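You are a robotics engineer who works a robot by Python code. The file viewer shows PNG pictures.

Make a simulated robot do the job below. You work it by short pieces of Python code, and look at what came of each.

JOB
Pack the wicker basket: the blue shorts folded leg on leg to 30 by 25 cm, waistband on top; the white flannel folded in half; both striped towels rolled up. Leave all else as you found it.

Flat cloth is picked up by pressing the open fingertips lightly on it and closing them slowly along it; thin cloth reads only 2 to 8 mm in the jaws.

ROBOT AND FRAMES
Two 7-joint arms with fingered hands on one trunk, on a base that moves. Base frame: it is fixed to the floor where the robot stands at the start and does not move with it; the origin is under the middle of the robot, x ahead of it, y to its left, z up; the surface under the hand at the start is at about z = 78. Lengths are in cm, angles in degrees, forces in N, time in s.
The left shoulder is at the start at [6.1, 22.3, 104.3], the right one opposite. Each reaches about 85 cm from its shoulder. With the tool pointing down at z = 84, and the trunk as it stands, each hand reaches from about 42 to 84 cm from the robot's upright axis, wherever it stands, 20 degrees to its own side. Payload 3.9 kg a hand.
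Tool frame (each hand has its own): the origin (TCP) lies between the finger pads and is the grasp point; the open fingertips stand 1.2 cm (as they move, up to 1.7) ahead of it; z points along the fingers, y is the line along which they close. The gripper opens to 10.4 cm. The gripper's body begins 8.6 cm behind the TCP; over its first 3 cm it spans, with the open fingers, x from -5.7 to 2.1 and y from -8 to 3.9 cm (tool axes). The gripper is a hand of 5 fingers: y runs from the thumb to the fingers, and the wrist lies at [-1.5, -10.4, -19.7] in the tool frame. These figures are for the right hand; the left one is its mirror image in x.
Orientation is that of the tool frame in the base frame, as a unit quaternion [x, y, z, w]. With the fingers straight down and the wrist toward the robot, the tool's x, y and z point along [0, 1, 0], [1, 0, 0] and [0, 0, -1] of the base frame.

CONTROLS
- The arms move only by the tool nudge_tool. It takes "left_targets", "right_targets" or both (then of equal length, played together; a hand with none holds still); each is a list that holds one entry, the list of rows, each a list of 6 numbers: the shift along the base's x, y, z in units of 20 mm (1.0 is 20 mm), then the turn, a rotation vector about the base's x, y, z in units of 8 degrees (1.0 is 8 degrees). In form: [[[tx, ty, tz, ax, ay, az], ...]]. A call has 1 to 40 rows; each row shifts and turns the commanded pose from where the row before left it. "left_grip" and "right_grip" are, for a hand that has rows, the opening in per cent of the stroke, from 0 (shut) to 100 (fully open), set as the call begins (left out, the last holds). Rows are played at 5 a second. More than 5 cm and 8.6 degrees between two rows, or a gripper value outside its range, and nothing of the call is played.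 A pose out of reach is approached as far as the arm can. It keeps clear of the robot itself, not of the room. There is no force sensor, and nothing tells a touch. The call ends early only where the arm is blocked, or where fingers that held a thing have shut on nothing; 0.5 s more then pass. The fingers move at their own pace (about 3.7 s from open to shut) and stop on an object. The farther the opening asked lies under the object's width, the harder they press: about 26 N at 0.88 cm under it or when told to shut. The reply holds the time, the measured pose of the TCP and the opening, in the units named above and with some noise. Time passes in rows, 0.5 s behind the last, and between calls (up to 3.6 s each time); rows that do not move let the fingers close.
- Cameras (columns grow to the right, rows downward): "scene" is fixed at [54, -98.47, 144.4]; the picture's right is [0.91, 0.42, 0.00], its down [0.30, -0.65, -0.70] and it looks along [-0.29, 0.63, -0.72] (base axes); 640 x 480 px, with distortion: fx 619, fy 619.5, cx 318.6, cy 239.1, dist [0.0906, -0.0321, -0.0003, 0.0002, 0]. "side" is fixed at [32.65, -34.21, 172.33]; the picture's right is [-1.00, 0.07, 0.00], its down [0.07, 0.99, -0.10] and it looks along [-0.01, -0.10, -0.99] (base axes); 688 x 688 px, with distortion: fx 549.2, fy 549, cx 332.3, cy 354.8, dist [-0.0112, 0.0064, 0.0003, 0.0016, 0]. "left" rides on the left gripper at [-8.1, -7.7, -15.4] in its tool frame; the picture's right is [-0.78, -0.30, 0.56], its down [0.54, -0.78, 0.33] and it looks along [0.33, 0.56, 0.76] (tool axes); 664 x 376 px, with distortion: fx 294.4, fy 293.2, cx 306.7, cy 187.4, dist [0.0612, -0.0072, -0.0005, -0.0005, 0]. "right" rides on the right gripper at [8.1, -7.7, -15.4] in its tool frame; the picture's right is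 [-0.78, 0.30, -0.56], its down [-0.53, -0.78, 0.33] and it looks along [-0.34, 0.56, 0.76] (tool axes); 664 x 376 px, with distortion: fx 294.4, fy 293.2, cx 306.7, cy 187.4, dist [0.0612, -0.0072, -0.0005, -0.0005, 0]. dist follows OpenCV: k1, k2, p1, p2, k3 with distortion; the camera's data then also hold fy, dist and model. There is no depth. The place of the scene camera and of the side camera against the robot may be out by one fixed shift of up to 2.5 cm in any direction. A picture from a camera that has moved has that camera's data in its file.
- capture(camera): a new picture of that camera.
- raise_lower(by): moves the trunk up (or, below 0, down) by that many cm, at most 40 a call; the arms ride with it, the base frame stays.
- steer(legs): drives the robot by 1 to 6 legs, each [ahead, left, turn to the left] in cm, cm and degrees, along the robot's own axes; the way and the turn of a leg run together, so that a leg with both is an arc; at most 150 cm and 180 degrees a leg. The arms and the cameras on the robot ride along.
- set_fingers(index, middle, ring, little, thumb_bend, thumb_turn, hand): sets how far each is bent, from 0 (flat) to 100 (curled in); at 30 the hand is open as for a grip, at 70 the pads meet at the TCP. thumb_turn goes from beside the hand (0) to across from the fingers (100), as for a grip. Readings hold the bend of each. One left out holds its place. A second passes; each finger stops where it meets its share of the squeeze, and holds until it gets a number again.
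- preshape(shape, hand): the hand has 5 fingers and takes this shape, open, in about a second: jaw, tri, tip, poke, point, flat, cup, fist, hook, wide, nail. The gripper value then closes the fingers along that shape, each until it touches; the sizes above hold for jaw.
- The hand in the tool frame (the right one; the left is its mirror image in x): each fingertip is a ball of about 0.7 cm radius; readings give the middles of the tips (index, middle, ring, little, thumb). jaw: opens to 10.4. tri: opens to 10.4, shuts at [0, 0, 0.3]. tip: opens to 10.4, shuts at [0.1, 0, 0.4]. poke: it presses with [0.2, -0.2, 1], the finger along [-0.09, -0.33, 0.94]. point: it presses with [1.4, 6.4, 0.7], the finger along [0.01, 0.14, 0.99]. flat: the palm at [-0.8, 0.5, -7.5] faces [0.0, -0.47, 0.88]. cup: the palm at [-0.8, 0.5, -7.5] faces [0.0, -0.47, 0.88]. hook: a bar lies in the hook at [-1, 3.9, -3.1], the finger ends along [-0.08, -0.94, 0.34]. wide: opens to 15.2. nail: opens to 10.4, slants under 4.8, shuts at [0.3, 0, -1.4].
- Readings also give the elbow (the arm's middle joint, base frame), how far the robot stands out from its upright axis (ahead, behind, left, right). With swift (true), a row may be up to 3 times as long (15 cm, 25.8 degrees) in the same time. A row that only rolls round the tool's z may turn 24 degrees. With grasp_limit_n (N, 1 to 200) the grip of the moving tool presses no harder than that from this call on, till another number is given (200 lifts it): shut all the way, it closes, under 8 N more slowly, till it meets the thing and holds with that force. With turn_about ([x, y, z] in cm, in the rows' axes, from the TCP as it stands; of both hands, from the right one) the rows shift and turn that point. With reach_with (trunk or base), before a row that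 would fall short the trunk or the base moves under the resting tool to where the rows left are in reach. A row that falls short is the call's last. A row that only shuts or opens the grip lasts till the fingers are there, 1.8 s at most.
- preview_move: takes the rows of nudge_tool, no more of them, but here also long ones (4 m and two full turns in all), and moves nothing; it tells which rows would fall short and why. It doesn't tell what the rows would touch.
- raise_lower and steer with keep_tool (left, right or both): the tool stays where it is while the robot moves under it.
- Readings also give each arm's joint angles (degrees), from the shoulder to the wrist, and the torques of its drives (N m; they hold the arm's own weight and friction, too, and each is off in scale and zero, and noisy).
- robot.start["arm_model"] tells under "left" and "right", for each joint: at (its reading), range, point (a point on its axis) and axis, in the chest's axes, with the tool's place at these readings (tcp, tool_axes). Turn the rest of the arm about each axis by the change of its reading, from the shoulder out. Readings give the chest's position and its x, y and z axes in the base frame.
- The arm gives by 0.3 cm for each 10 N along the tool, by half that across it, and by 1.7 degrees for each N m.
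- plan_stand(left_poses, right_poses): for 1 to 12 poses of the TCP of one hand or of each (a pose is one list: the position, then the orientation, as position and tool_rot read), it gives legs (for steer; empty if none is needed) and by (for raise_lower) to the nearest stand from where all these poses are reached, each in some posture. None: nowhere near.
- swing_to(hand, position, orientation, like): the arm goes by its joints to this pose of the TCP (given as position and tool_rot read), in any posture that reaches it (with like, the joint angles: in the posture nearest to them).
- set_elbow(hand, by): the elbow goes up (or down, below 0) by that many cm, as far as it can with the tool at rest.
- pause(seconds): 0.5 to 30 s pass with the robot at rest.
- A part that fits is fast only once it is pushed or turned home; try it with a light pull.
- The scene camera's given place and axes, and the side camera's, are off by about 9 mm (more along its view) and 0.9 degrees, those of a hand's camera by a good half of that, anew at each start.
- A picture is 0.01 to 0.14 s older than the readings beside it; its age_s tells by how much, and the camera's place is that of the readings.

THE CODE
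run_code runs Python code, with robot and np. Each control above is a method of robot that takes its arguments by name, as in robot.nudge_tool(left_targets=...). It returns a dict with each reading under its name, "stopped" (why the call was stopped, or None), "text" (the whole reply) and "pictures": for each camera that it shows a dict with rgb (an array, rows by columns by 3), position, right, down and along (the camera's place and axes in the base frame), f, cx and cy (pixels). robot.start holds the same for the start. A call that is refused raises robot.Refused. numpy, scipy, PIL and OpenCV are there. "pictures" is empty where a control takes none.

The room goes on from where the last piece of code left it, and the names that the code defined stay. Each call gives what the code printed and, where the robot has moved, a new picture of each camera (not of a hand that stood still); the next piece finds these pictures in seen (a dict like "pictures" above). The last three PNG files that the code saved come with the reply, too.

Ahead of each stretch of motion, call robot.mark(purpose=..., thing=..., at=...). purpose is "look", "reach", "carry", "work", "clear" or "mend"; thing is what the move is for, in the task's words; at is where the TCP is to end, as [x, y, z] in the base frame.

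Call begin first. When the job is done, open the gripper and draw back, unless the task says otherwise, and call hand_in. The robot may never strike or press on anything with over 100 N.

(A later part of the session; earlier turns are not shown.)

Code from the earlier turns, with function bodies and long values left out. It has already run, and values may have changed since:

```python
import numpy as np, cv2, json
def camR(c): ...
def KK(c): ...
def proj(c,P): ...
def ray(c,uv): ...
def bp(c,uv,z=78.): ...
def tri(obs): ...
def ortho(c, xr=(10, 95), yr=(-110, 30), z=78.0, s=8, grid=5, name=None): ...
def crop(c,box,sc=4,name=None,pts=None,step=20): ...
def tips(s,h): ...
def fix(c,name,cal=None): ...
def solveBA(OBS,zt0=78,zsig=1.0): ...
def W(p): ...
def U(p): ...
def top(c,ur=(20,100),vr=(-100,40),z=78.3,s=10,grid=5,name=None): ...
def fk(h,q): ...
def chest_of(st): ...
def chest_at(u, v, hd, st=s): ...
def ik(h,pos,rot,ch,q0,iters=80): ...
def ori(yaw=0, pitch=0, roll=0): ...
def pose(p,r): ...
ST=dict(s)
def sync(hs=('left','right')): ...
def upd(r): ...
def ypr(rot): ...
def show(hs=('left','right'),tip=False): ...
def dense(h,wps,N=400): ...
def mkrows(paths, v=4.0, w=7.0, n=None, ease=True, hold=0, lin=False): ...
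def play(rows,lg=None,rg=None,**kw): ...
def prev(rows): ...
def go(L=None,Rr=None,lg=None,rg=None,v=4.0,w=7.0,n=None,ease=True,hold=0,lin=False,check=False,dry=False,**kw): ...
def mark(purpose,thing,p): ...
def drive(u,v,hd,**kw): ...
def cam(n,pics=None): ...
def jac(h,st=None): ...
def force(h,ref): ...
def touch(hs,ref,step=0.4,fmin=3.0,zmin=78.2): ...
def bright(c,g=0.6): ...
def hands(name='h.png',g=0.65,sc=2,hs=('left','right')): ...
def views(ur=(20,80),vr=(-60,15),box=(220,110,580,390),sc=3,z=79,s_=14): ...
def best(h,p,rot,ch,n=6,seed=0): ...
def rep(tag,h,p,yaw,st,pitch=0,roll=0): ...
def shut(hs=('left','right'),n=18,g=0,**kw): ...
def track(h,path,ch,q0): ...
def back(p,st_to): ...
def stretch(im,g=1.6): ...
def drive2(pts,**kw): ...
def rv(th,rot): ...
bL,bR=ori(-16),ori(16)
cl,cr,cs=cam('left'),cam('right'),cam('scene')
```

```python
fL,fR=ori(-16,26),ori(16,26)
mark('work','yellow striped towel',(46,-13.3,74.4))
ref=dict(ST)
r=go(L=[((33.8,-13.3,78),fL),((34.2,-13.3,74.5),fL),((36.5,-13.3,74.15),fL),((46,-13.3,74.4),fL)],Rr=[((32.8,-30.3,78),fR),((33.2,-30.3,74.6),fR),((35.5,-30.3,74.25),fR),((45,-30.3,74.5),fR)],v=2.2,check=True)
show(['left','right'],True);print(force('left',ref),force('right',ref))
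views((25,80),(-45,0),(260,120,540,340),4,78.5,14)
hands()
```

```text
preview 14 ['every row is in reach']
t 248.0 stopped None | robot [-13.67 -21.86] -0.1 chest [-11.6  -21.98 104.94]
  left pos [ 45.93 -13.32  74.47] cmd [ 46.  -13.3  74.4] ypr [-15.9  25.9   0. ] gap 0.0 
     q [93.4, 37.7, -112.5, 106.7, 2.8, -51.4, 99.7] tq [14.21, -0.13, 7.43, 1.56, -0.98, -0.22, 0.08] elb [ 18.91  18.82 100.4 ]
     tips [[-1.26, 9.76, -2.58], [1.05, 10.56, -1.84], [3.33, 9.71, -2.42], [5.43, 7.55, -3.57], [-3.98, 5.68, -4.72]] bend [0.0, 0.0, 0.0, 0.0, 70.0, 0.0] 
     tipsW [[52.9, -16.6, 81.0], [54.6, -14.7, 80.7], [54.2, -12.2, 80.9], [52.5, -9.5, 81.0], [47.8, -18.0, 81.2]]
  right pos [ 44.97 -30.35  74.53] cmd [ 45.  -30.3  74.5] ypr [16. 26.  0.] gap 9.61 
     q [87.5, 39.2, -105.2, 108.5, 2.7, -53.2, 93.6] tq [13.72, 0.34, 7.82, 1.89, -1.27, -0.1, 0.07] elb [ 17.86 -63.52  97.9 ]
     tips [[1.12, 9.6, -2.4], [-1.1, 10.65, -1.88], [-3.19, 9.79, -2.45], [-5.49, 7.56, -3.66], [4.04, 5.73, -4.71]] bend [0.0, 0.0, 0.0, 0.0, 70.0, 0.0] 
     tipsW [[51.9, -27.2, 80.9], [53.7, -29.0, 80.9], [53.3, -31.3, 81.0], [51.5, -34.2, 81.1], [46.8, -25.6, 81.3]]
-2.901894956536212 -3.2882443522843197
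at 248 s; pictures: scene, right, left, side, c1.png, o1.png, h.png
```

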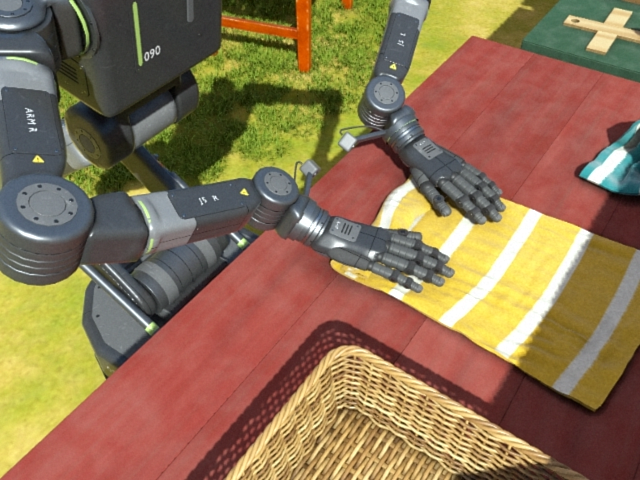

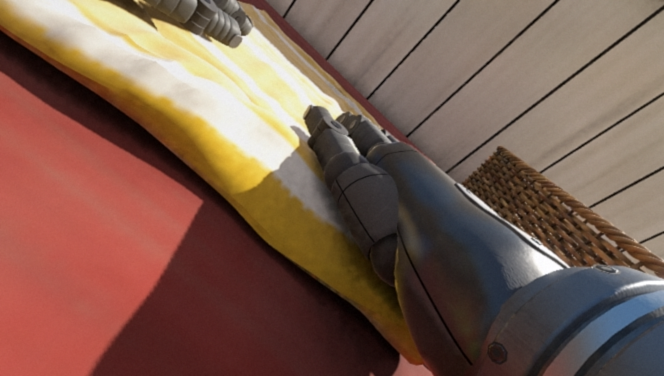

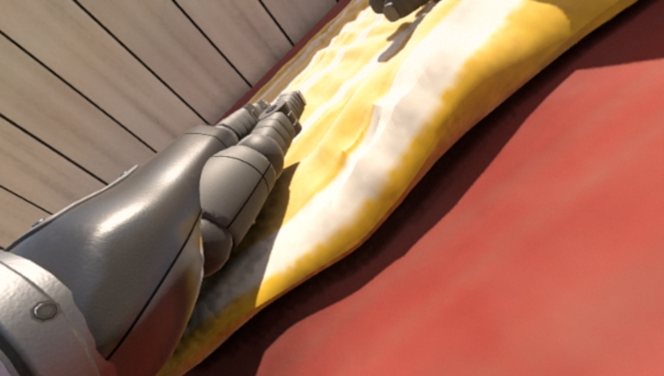

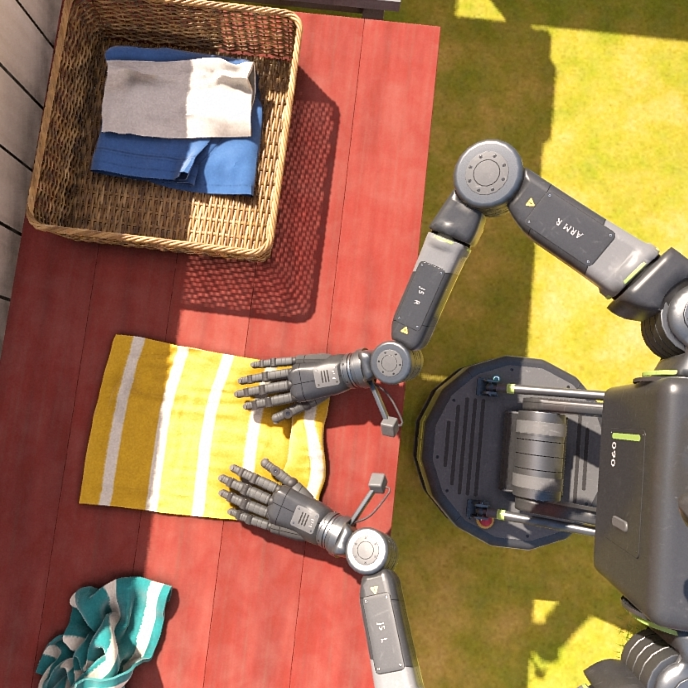

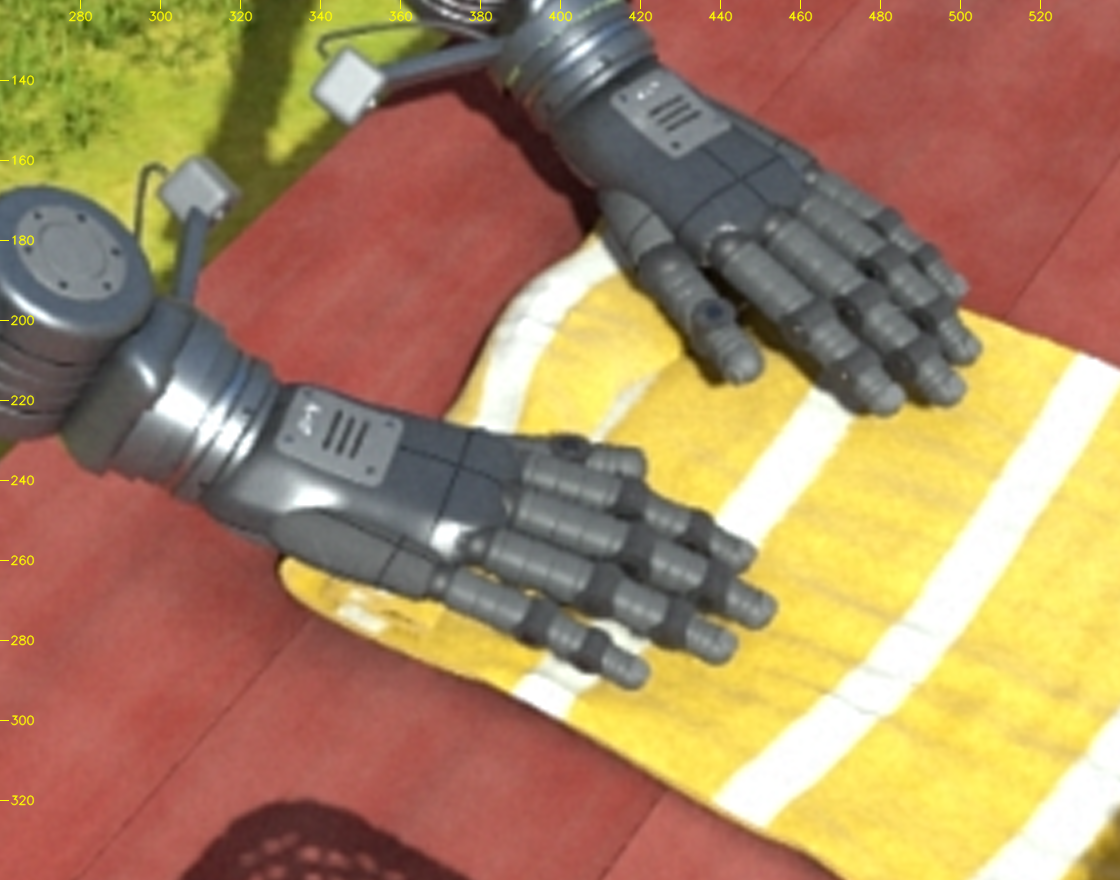

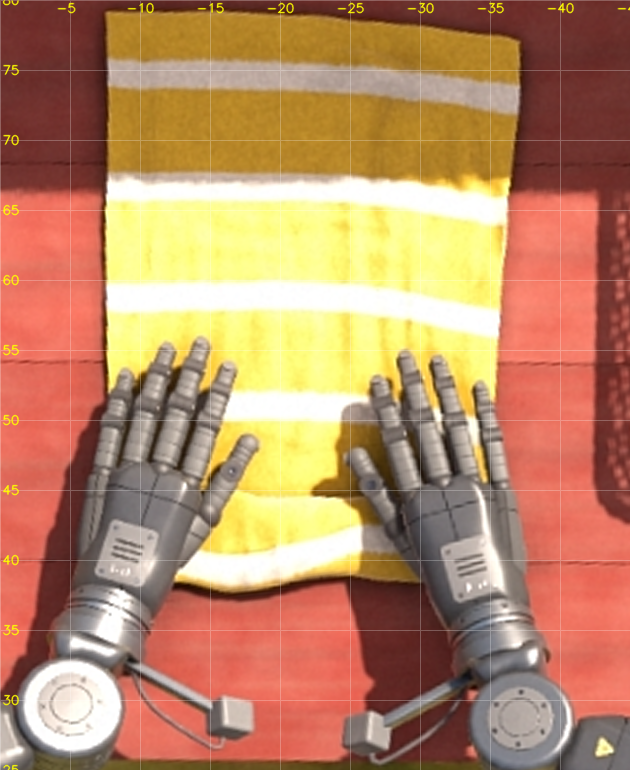

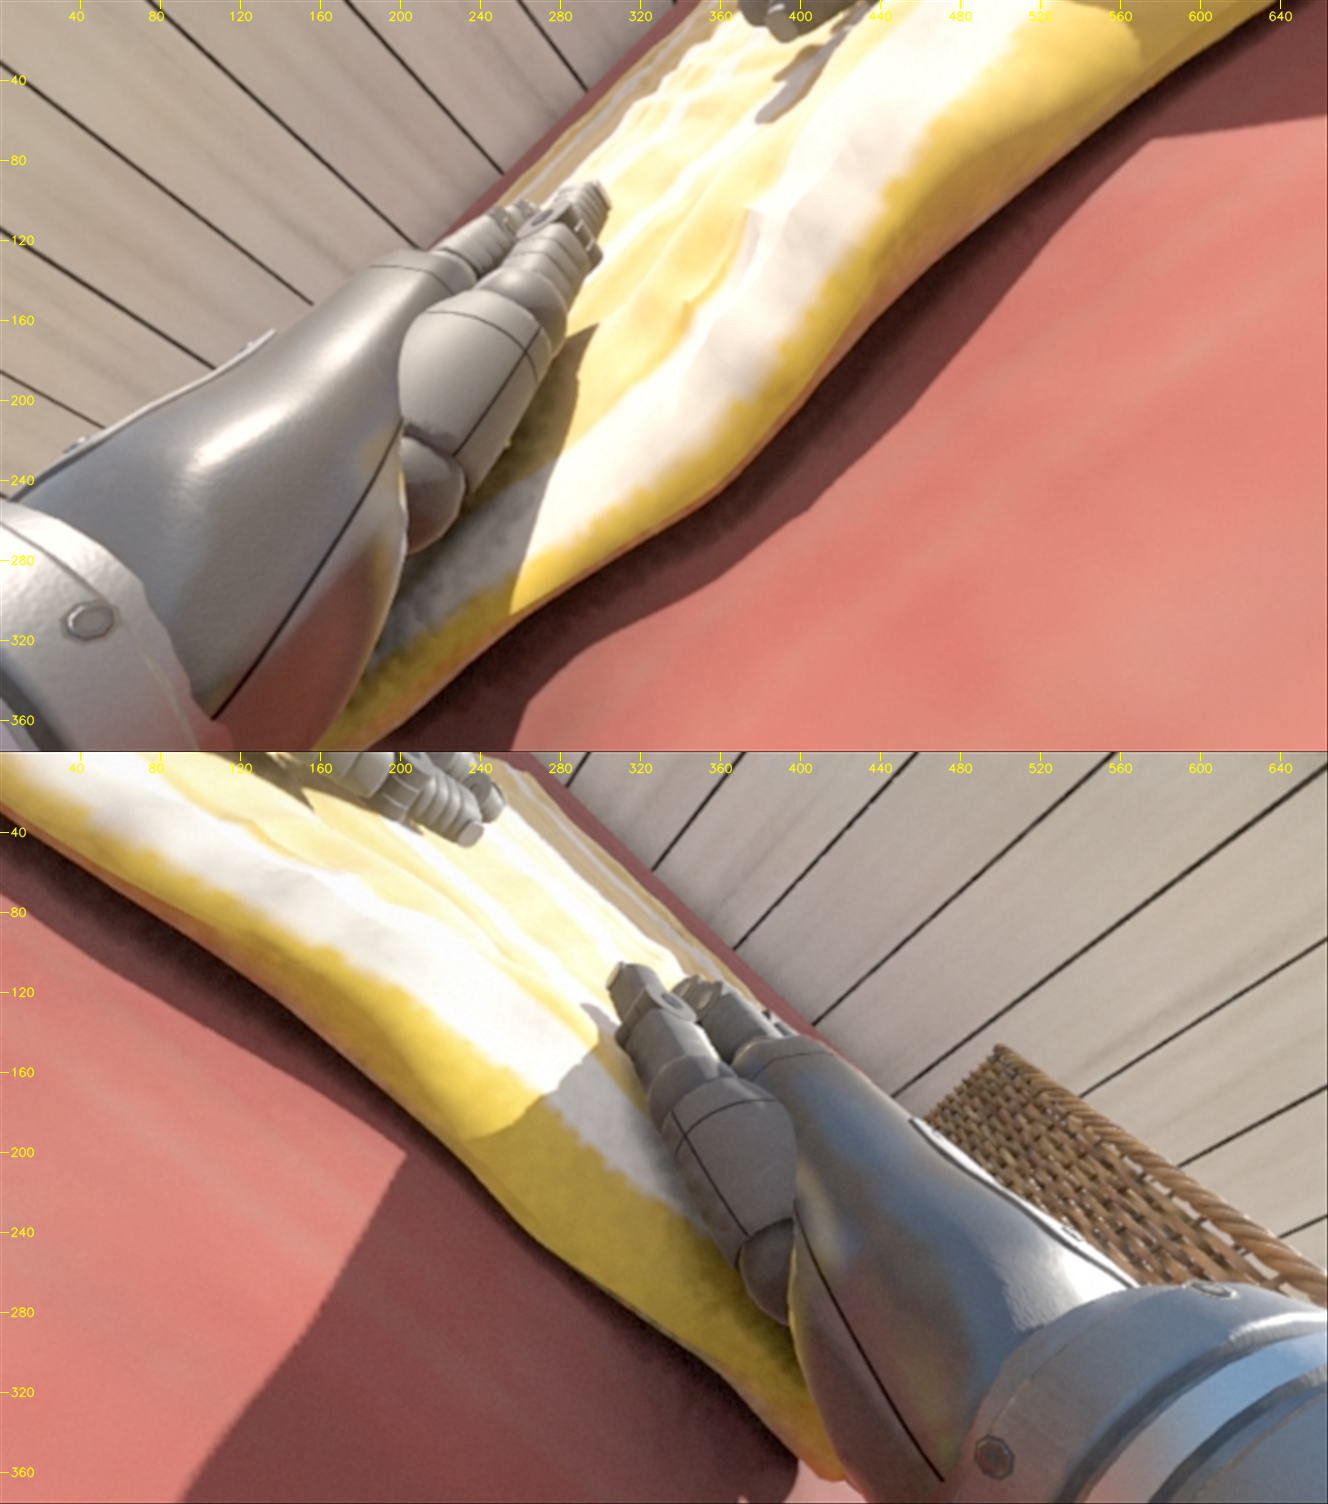

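```python
mark('work','yellow striped towel',(42,-13.3,85))
r=go(L=[((45.8,-13.3,78.5),ori(-16,22)),((42.3,-13.3,85.5),rv(-5,bL))],Rr=[((44.8,-30.3,78.5),ori(16,22)),((41.5,-30.3,85.5),rv(-5,bR))],v=3.5,check=True)
upd(robot.preshape(shape='jaw',hand='left'));upd(robot.preshape(shape='jaw',hand='right'))
show(['left','right'],True)
views((25,60),(-45,0),(290,120,490,310),5,78.5,16)
hands(g=0.8)
```

```text
preview 5 ['every row is in reach']
t 251.3 stopped None | robot [-13.67 -21.86] -0.1 chest [-11.59 -21.98 104.95]
  left pos [ 42.22 -13.38  85.5 ] cmd [ 42.3 -13.3  85.5] ypr [-16.1   4.9   1.4] gap 9.7 
     q [120.3, 34.8, -114.9, 109.6, 58.9, -54.0, 73.1] tq [14.81, -0.88, 7.22, -1.26, -0.71, 0.24, 0.02] elb [ 18.66  17.45 113.1 ]
     tips [[-0.58, 5.81, 0.33], [1.01, 5.88, 0.39], [2.83, 5.95, 0.05], [4.26, 5.67, -1.87], [0.07, -5.91, 0.26]] bend [31.0, 30.0, 30.0, 30.0, 29.0, 97.0] 
     tipsW [[47.6, -15.6, 85.7], [48.2, -14.0, 85.6], [48.7, -12.3, 86.0], [48.7, -10.9, 88.0], [36.6, -11.7, 84.7]]
  right pos [ 41.46 -30.4   85.44] cmd [ 41.5 -30.3  85.5] ypr [16.3  4.9 -1.1] gap 9.89 
     q [112.3, 37.0, -104.7, 111.0, 56.3, -60.8, 69.7] tq [14.04, -0.75, 7.99, -0.04, -0.9, 0.18, 0.04] elb [ 18.8  -62.53 109.6 ]
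     tips [[0.57, 5.63, 0.25], [-1.19, 6.01, 0.26], [-2.85, 6.15, -0.1], [-4.43, 6.07, -2.25], [0.87, -5.36, 0.39]] bend [31.0, 29.0, 28.0, 24.0, 32.0, 87.0] 
     tipsW [[46.7, -28.3, 85.7], [47.6, -29.8, 85.7], [48.1, -31.4, 86.1], [48.3, -33.0, 88.3], [36.1, -31.1, 84.6]]
at 253 s; pictures: scene, right, left, side, c1.png, o1.png, h.png
```

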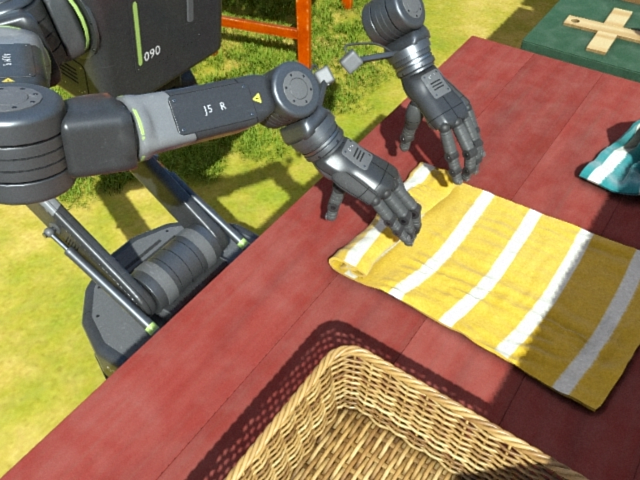

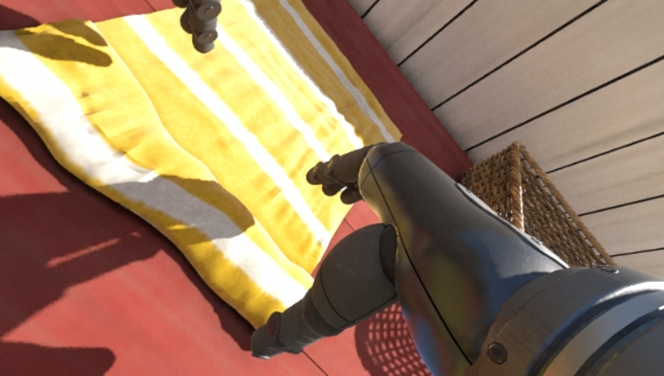

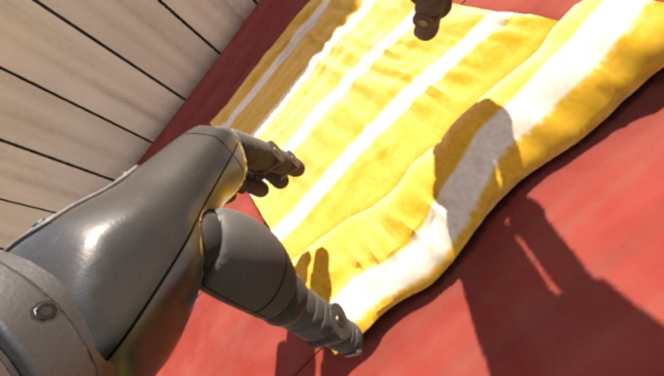

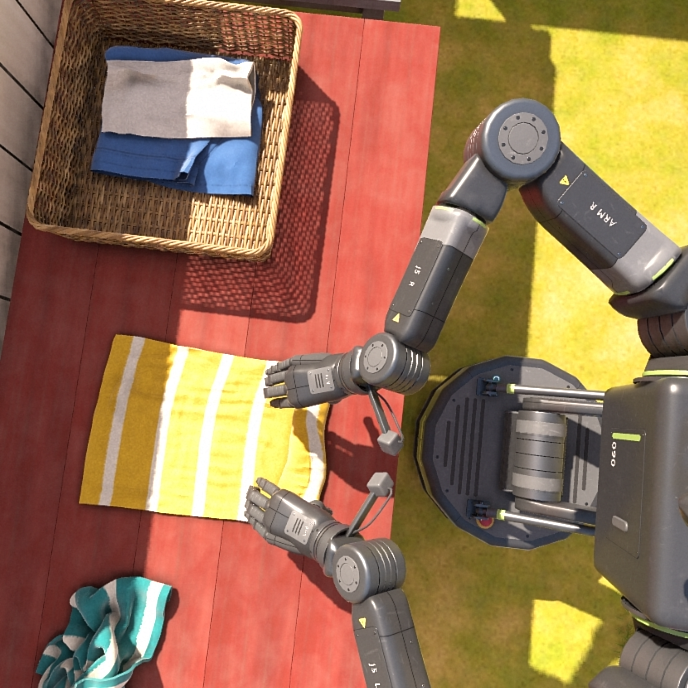

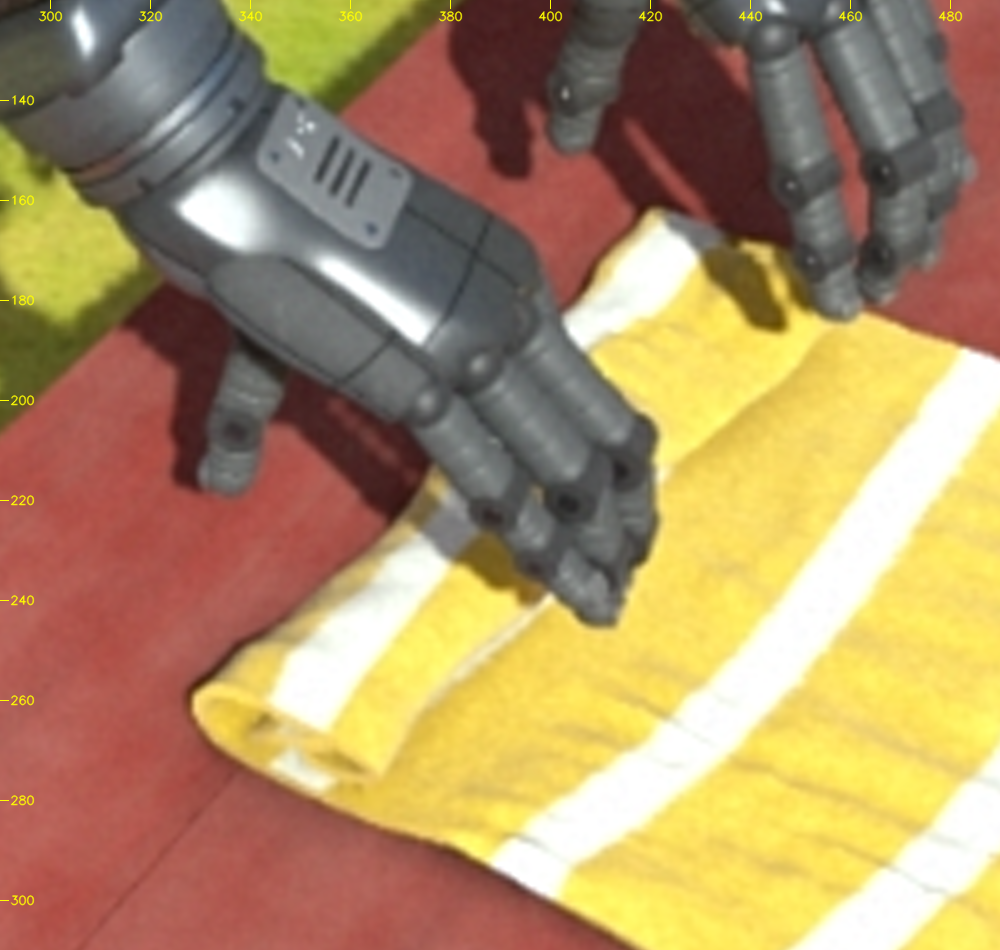

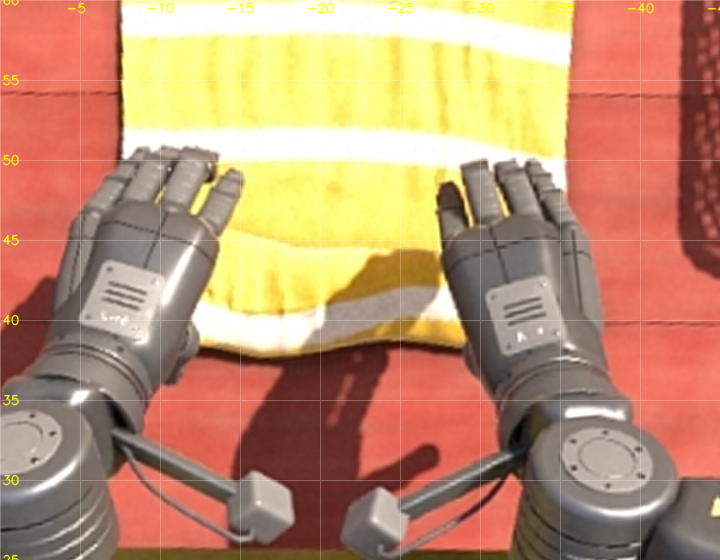

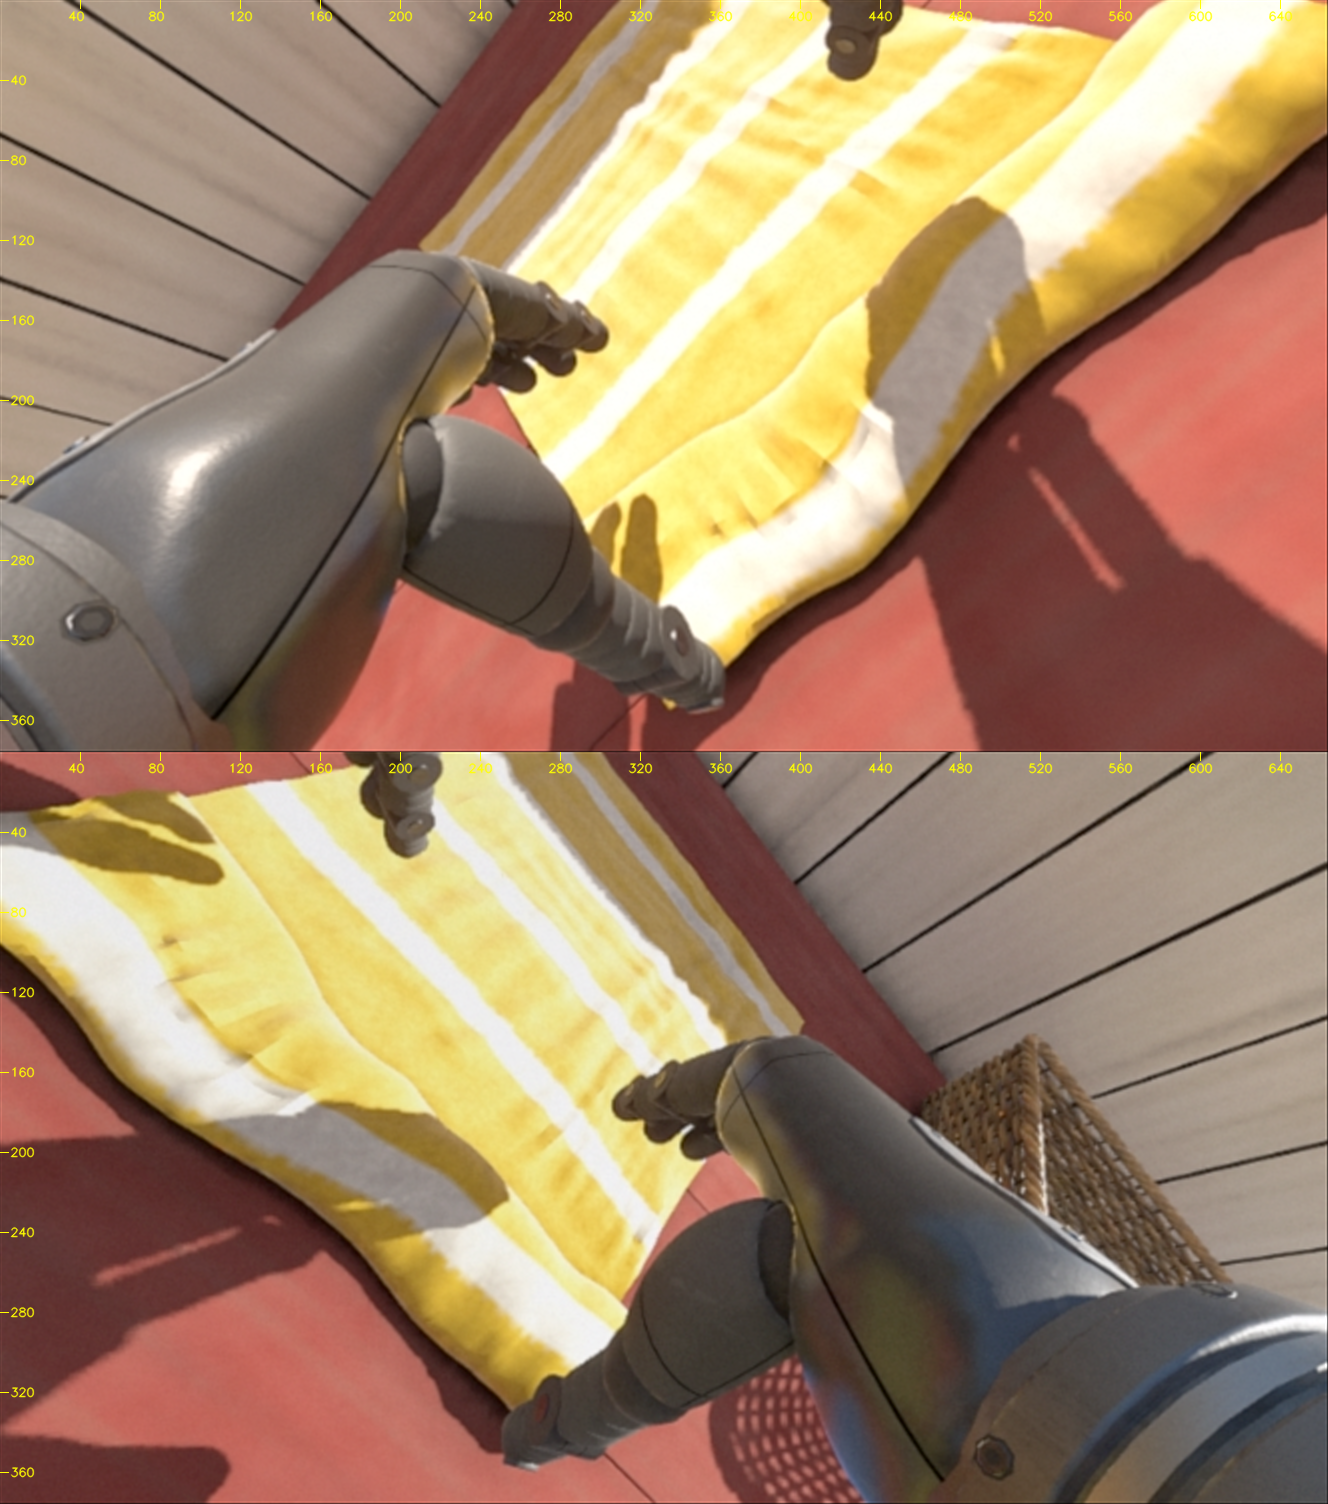

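```python
mark('work','yellow striped towel',(41.6,-13.3,79.65))
r=go(L=[((42.4,-13.5,79.62),rv(-2,bL))],Rr=[((41.5,-30.0,79.62),rv(-2,bR))],lg=90,rg=84,v=2.0)
ref=dict(ST);show(['left','right'],True)
r=go(L=[((41.7,-13.5,79.62),rv(-4,bL))],Rr=[((41.0,-30.0,79.62),rv(-4,bR))],lg=14,rg=14,n=13,ease=False)
show(['left','right'],True);print(force('left',ref),force('right',ref))
views((25,60),(-45,0),(290,120,490,310),5,78.5,16)
hands(g=0.8)
```

```text
t 254.4 stopped None | robot [-13.67 -21.86] -0.1 chest [-11.59 -21.98 104.99]
  left pos [ 42.3  -13.53  79.6 ] cmd [ 42.4  -13.5   79.62] ypr [-16.2   1.9   0.6] gap 9.27 
     q [114.2, 32.6, -117.7, 106.1, 55.1, -50.5, 75.2] tq [15.09, 0.22, 7.19, -0.65, -0.69, 0.23, 0.04] elb [ 20.07  16.39 110.4 ]
     tips [[-0.64, 5.46, 0.3], [1.06, 5.37, 0.4], [2.67, 5.39, -0.01], [4.27, 5.4, -1.67], [-0.03, -5.45, 0.27]] bend [34.0, 34.0, 34.0, 35.0, 34.0, 98.0] 
     tipsW [[47.4, -15.7, 79.5], [47.8, -14.0, 79.4], [48.2, -12.5, 79.8], [48.6, -10.9, 81.5], [37.1, -12.0, 79.2]]
  right pos [ 41.47 -30.06  79.53] cmd [ 41.5  -30.    79.62] ypr [16.1  2.  -0.5] gap 8.99 
     q [105.8, 35.1, -106.9, 107.7, 52.0, -57.9, 71.3] tq [14.35, -0.63, 7.94, 0.3, -0.82, 0.19, 0.03] elb [ 19.85 -61.63 106.49]
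     tips [[0.51, 5.02, 0.39], [-1.13, 5.12, 0.37], [-2.72, 5.13, 0.01], [-4.26, 5.13, -1.63], [-0.03, -5.01, 0.43]] bend [36.0, 36.0, 37.0, 37.0, 35.0, 98.0] 
     tipsW [[46.2, -28.2, 79.3], [46.7, -29.7, 79.3], [47.1, -31.3, 79.7], [47.5, -32.7, 81.4], [36.7, -31.5, 78.9]]
t 257.5 stopped None | robot [-13.67 -21.86] -0.1 chest [-11.61 -21.98 104.99]
  left pos [ 41.72 -13.53  79.74] cmd [ 41.7  -13.5   79.62] ypr [-16.1   4.1   1.1] gap 1.05 
     q [113.7, 33.6, -117.3, 109.1, 50.2, -52.2, 78.9] tq [13.08, -0.38, 6.02, 0.37, -0.35, 0.09, 0.05] elb [ 19.86  16.96 110.1 ]
     tips [[-0.61, 1.16, 0.51], [1.06, 1.03, 0.36], [2.82, 0.56, -0.03], [4.33, 0.48, -1.32], [-0.27, -1.95, 0.25]] bend [66.0, 67.0, 71.0, 71.0, 63.0, 100.0] 
     tipsW [[42.7, -14.4, 79.3], [43.0, -12.8, 79.5], [43.0, -11.0, 79.9], [43.3, -9.5, 81.2], [39.8, -13.3, 79.3]]
  right pos [ 40.97 -30.03  79.56] cmd [ 41.   -30.    79.62] ypr [15.9  3.8 -1.3] gap 0.84 
     q [105.4, 35.6, -106.8, 110.1, 48.3, -59.3, 73.9] tq [14.44, -0.76, 7.33, 0.73, -0.92, 0.04, 0.06] elb [ 19.69 -61.86 106.3 ]
     tips [[0.57, 0.9, 0.43], [-1.08, 0.9, 0.39], [-2.76, 0.38, 0.11], [-4.28, 0.42, -1.24], [0.07, -1.76, 0.26]] bend [68.0, 69.0, 71.0, 71.0, 64.0, 100.0] 
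     tipsW [[41.7, -29.2, 79.2], [42.2, -30.8, 79.3], [42.1, -32.6, 79.5], [42.5, -34.0, 80.9], [39.3, -30.4, 79.2]]
3.8550269084472455 0.5112433575847076
at 258 s; pictures: scene, right, left, side, c1.png, o1.png, h.png
```

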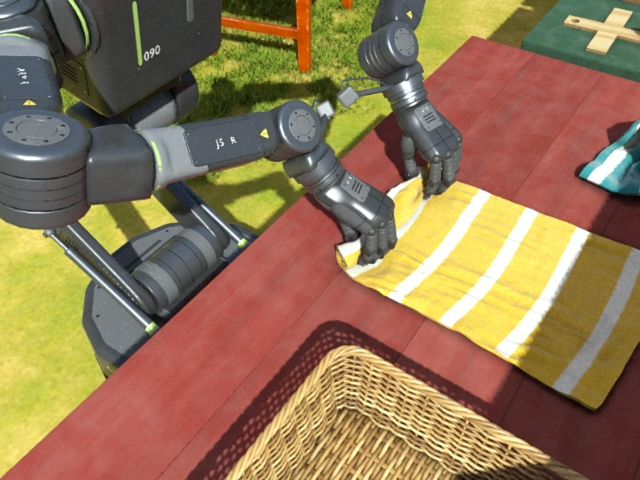

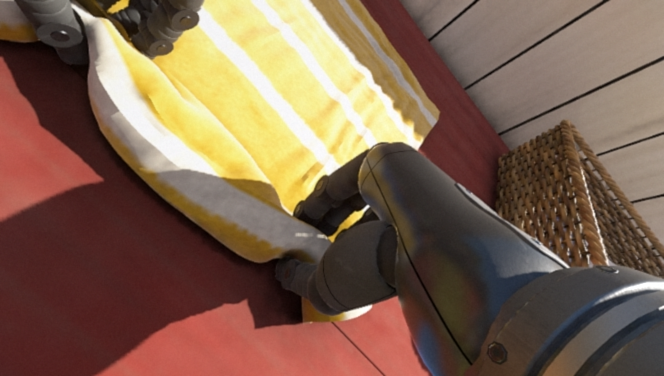

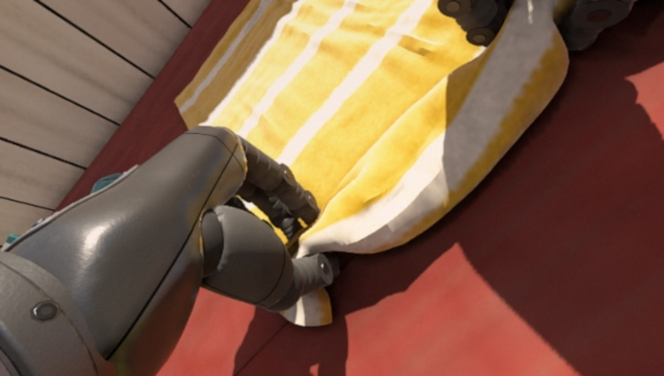

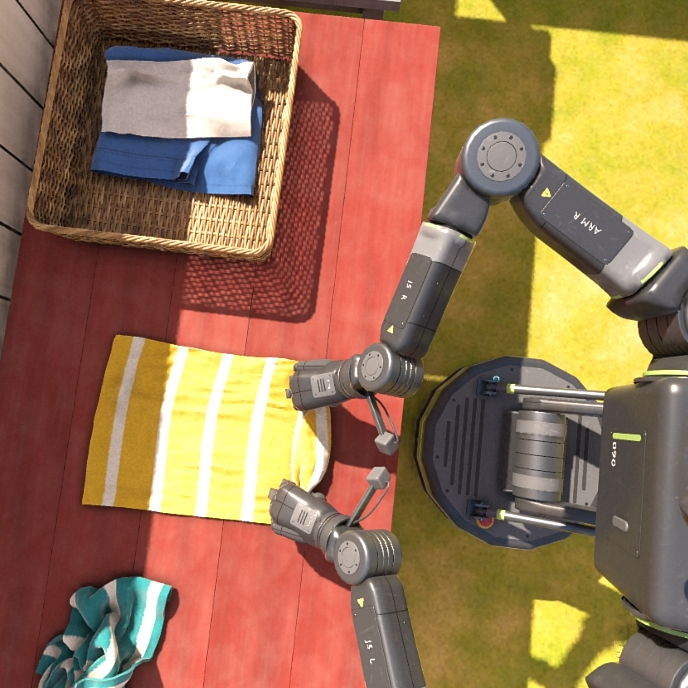

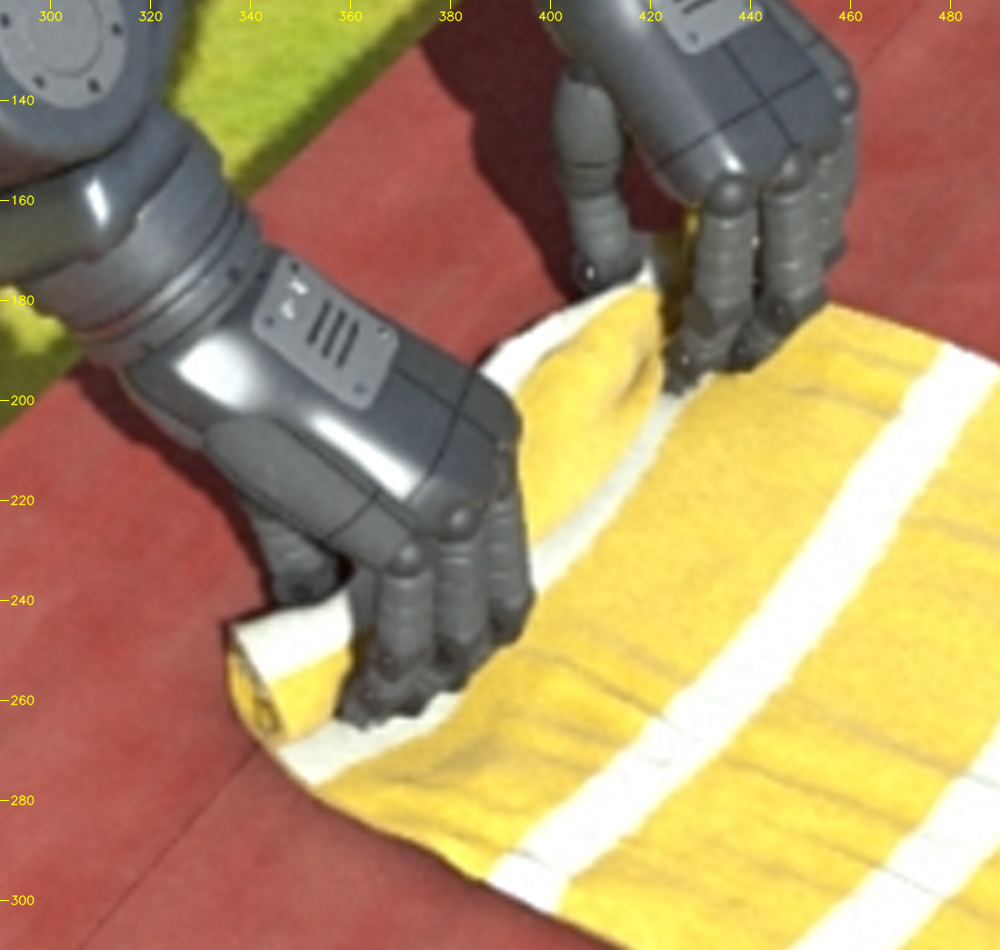

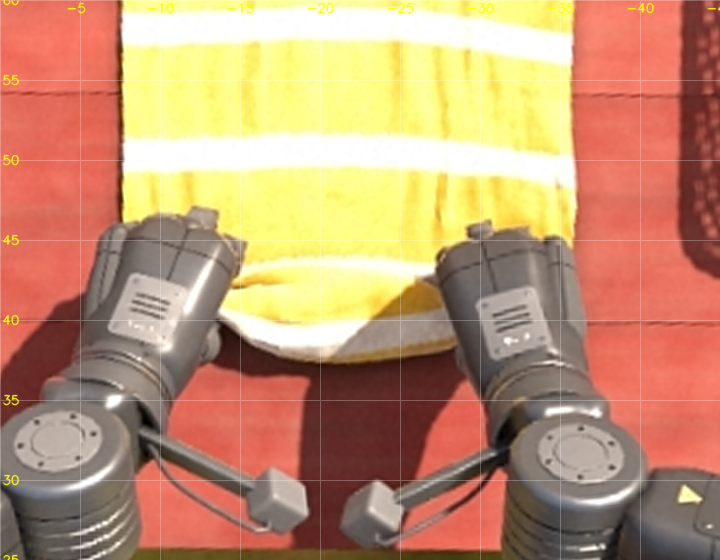

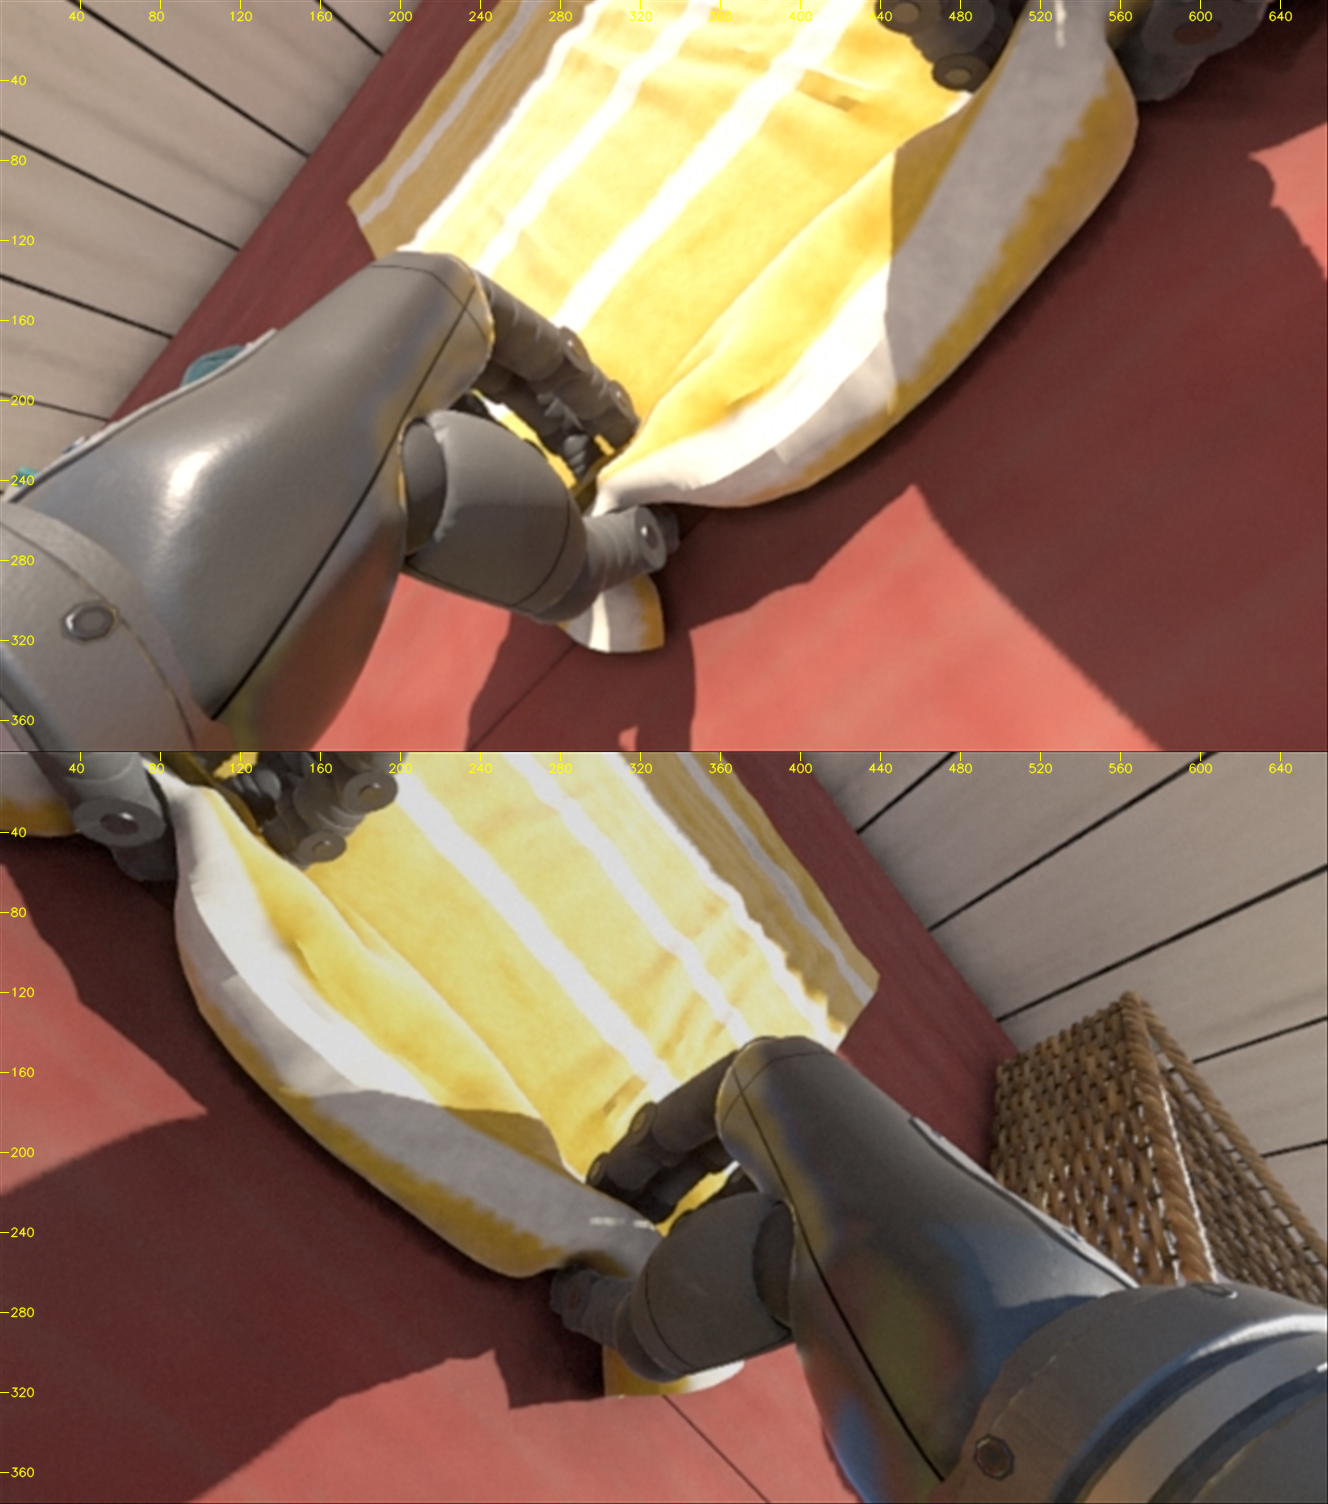

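```python
def both(pl,dv=(-13.5,-30.0),du=(0,-0.6),dz=(0,0)):
    return dict(L=[((u+du[0],dv[0],z+dz[0]),rv(t,bL)) for u,z,t in pl],Rr=[((u+du[1],dv[1],z+dz[1]),rv(t,bR)) for u,z,t in pl])
mark('work','yellow striped towel',(44.2,-13.5,81.1))
r=go(**both([(41.8,79.9,0),(42.6,81.0,20),(44.3,81.3,46)]),lg=0,rg=0,v=3,w=6,check=True)
show(['left','right'],True)
views((25,60),(-45,0),(290,120,490,310),5,78.5,16)
hands(g=0.8)
```

```text
preview 10 ['every row is in reach']
t 260.2 stopped None | robot [-13.67 -21.86] -0.1 chest [-11.52 -21.98 105.03]
  left pos [ 44.31 -13.56  81.34] cmd [ 44.3 -13.5  81.3] ypr [-11.5 -44.8 -11.3] gap 0.0 
     q [103.7, 10.6, -106.0, 42.7, 116.9, -85.9, 17.2] tq [19.43, 0.18, 4.45, -1.26, 0.12, -0.08, 0.04] elb [ 24.61   4.41 105.9 ]
     tips [[-0.63, 0.36, 0.39], [1.18, 0.25, 0.3], [2.88, 0.06, 0.11], [4.39, 0.21, -1.24], [-0.3, -1.79, 0.48]] bend [70.0, 71.0, 71.0, 72.0, 66.0, 100.0] 
     tipsW [[44.1, -14.3, 80.9], [44.5, -12.5, 80.7], [44.8, -10.8, 80.7], [46.2, -9.4, 81.2], [42.7, -13.4, 82.3]]
  right pos [ 43.69 -29.97  81.26] cmd [ 43.7 -30.   81.3] ypr [ 11.1 -44.9  11.4] gap 0.0 
     q [100.7, 11.7, -97.3, 45.2, 108.8, -88.4, 20.4] tq [18.01, -0.5, 5.94, 0.19, 0.34, -0.2, -0.04] elb [ 24.46 -49.09 104.5 ]
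     tips [[0.6, 0.45, 0.37], [-0.78, 0.37, 0.36], [-2.81, 0.04, 0.03], [-4.26, 0.19, -1.23], [0.19, -1.58, 0.39]] bend [70.0, 71.0, 72.0, 72.0, 66.0, 100.0] 
     tipsW [[43.6, -29.3, 80.8], [43.8, -30.6, 80.6], [44.2, -32.7, 80.7], [45.5, -34.0, 81.1], [42.3, -30.2, 82.1]]
at 260 s; pictures: scene, right, left, side, c1.png, o1.png, h.png
```

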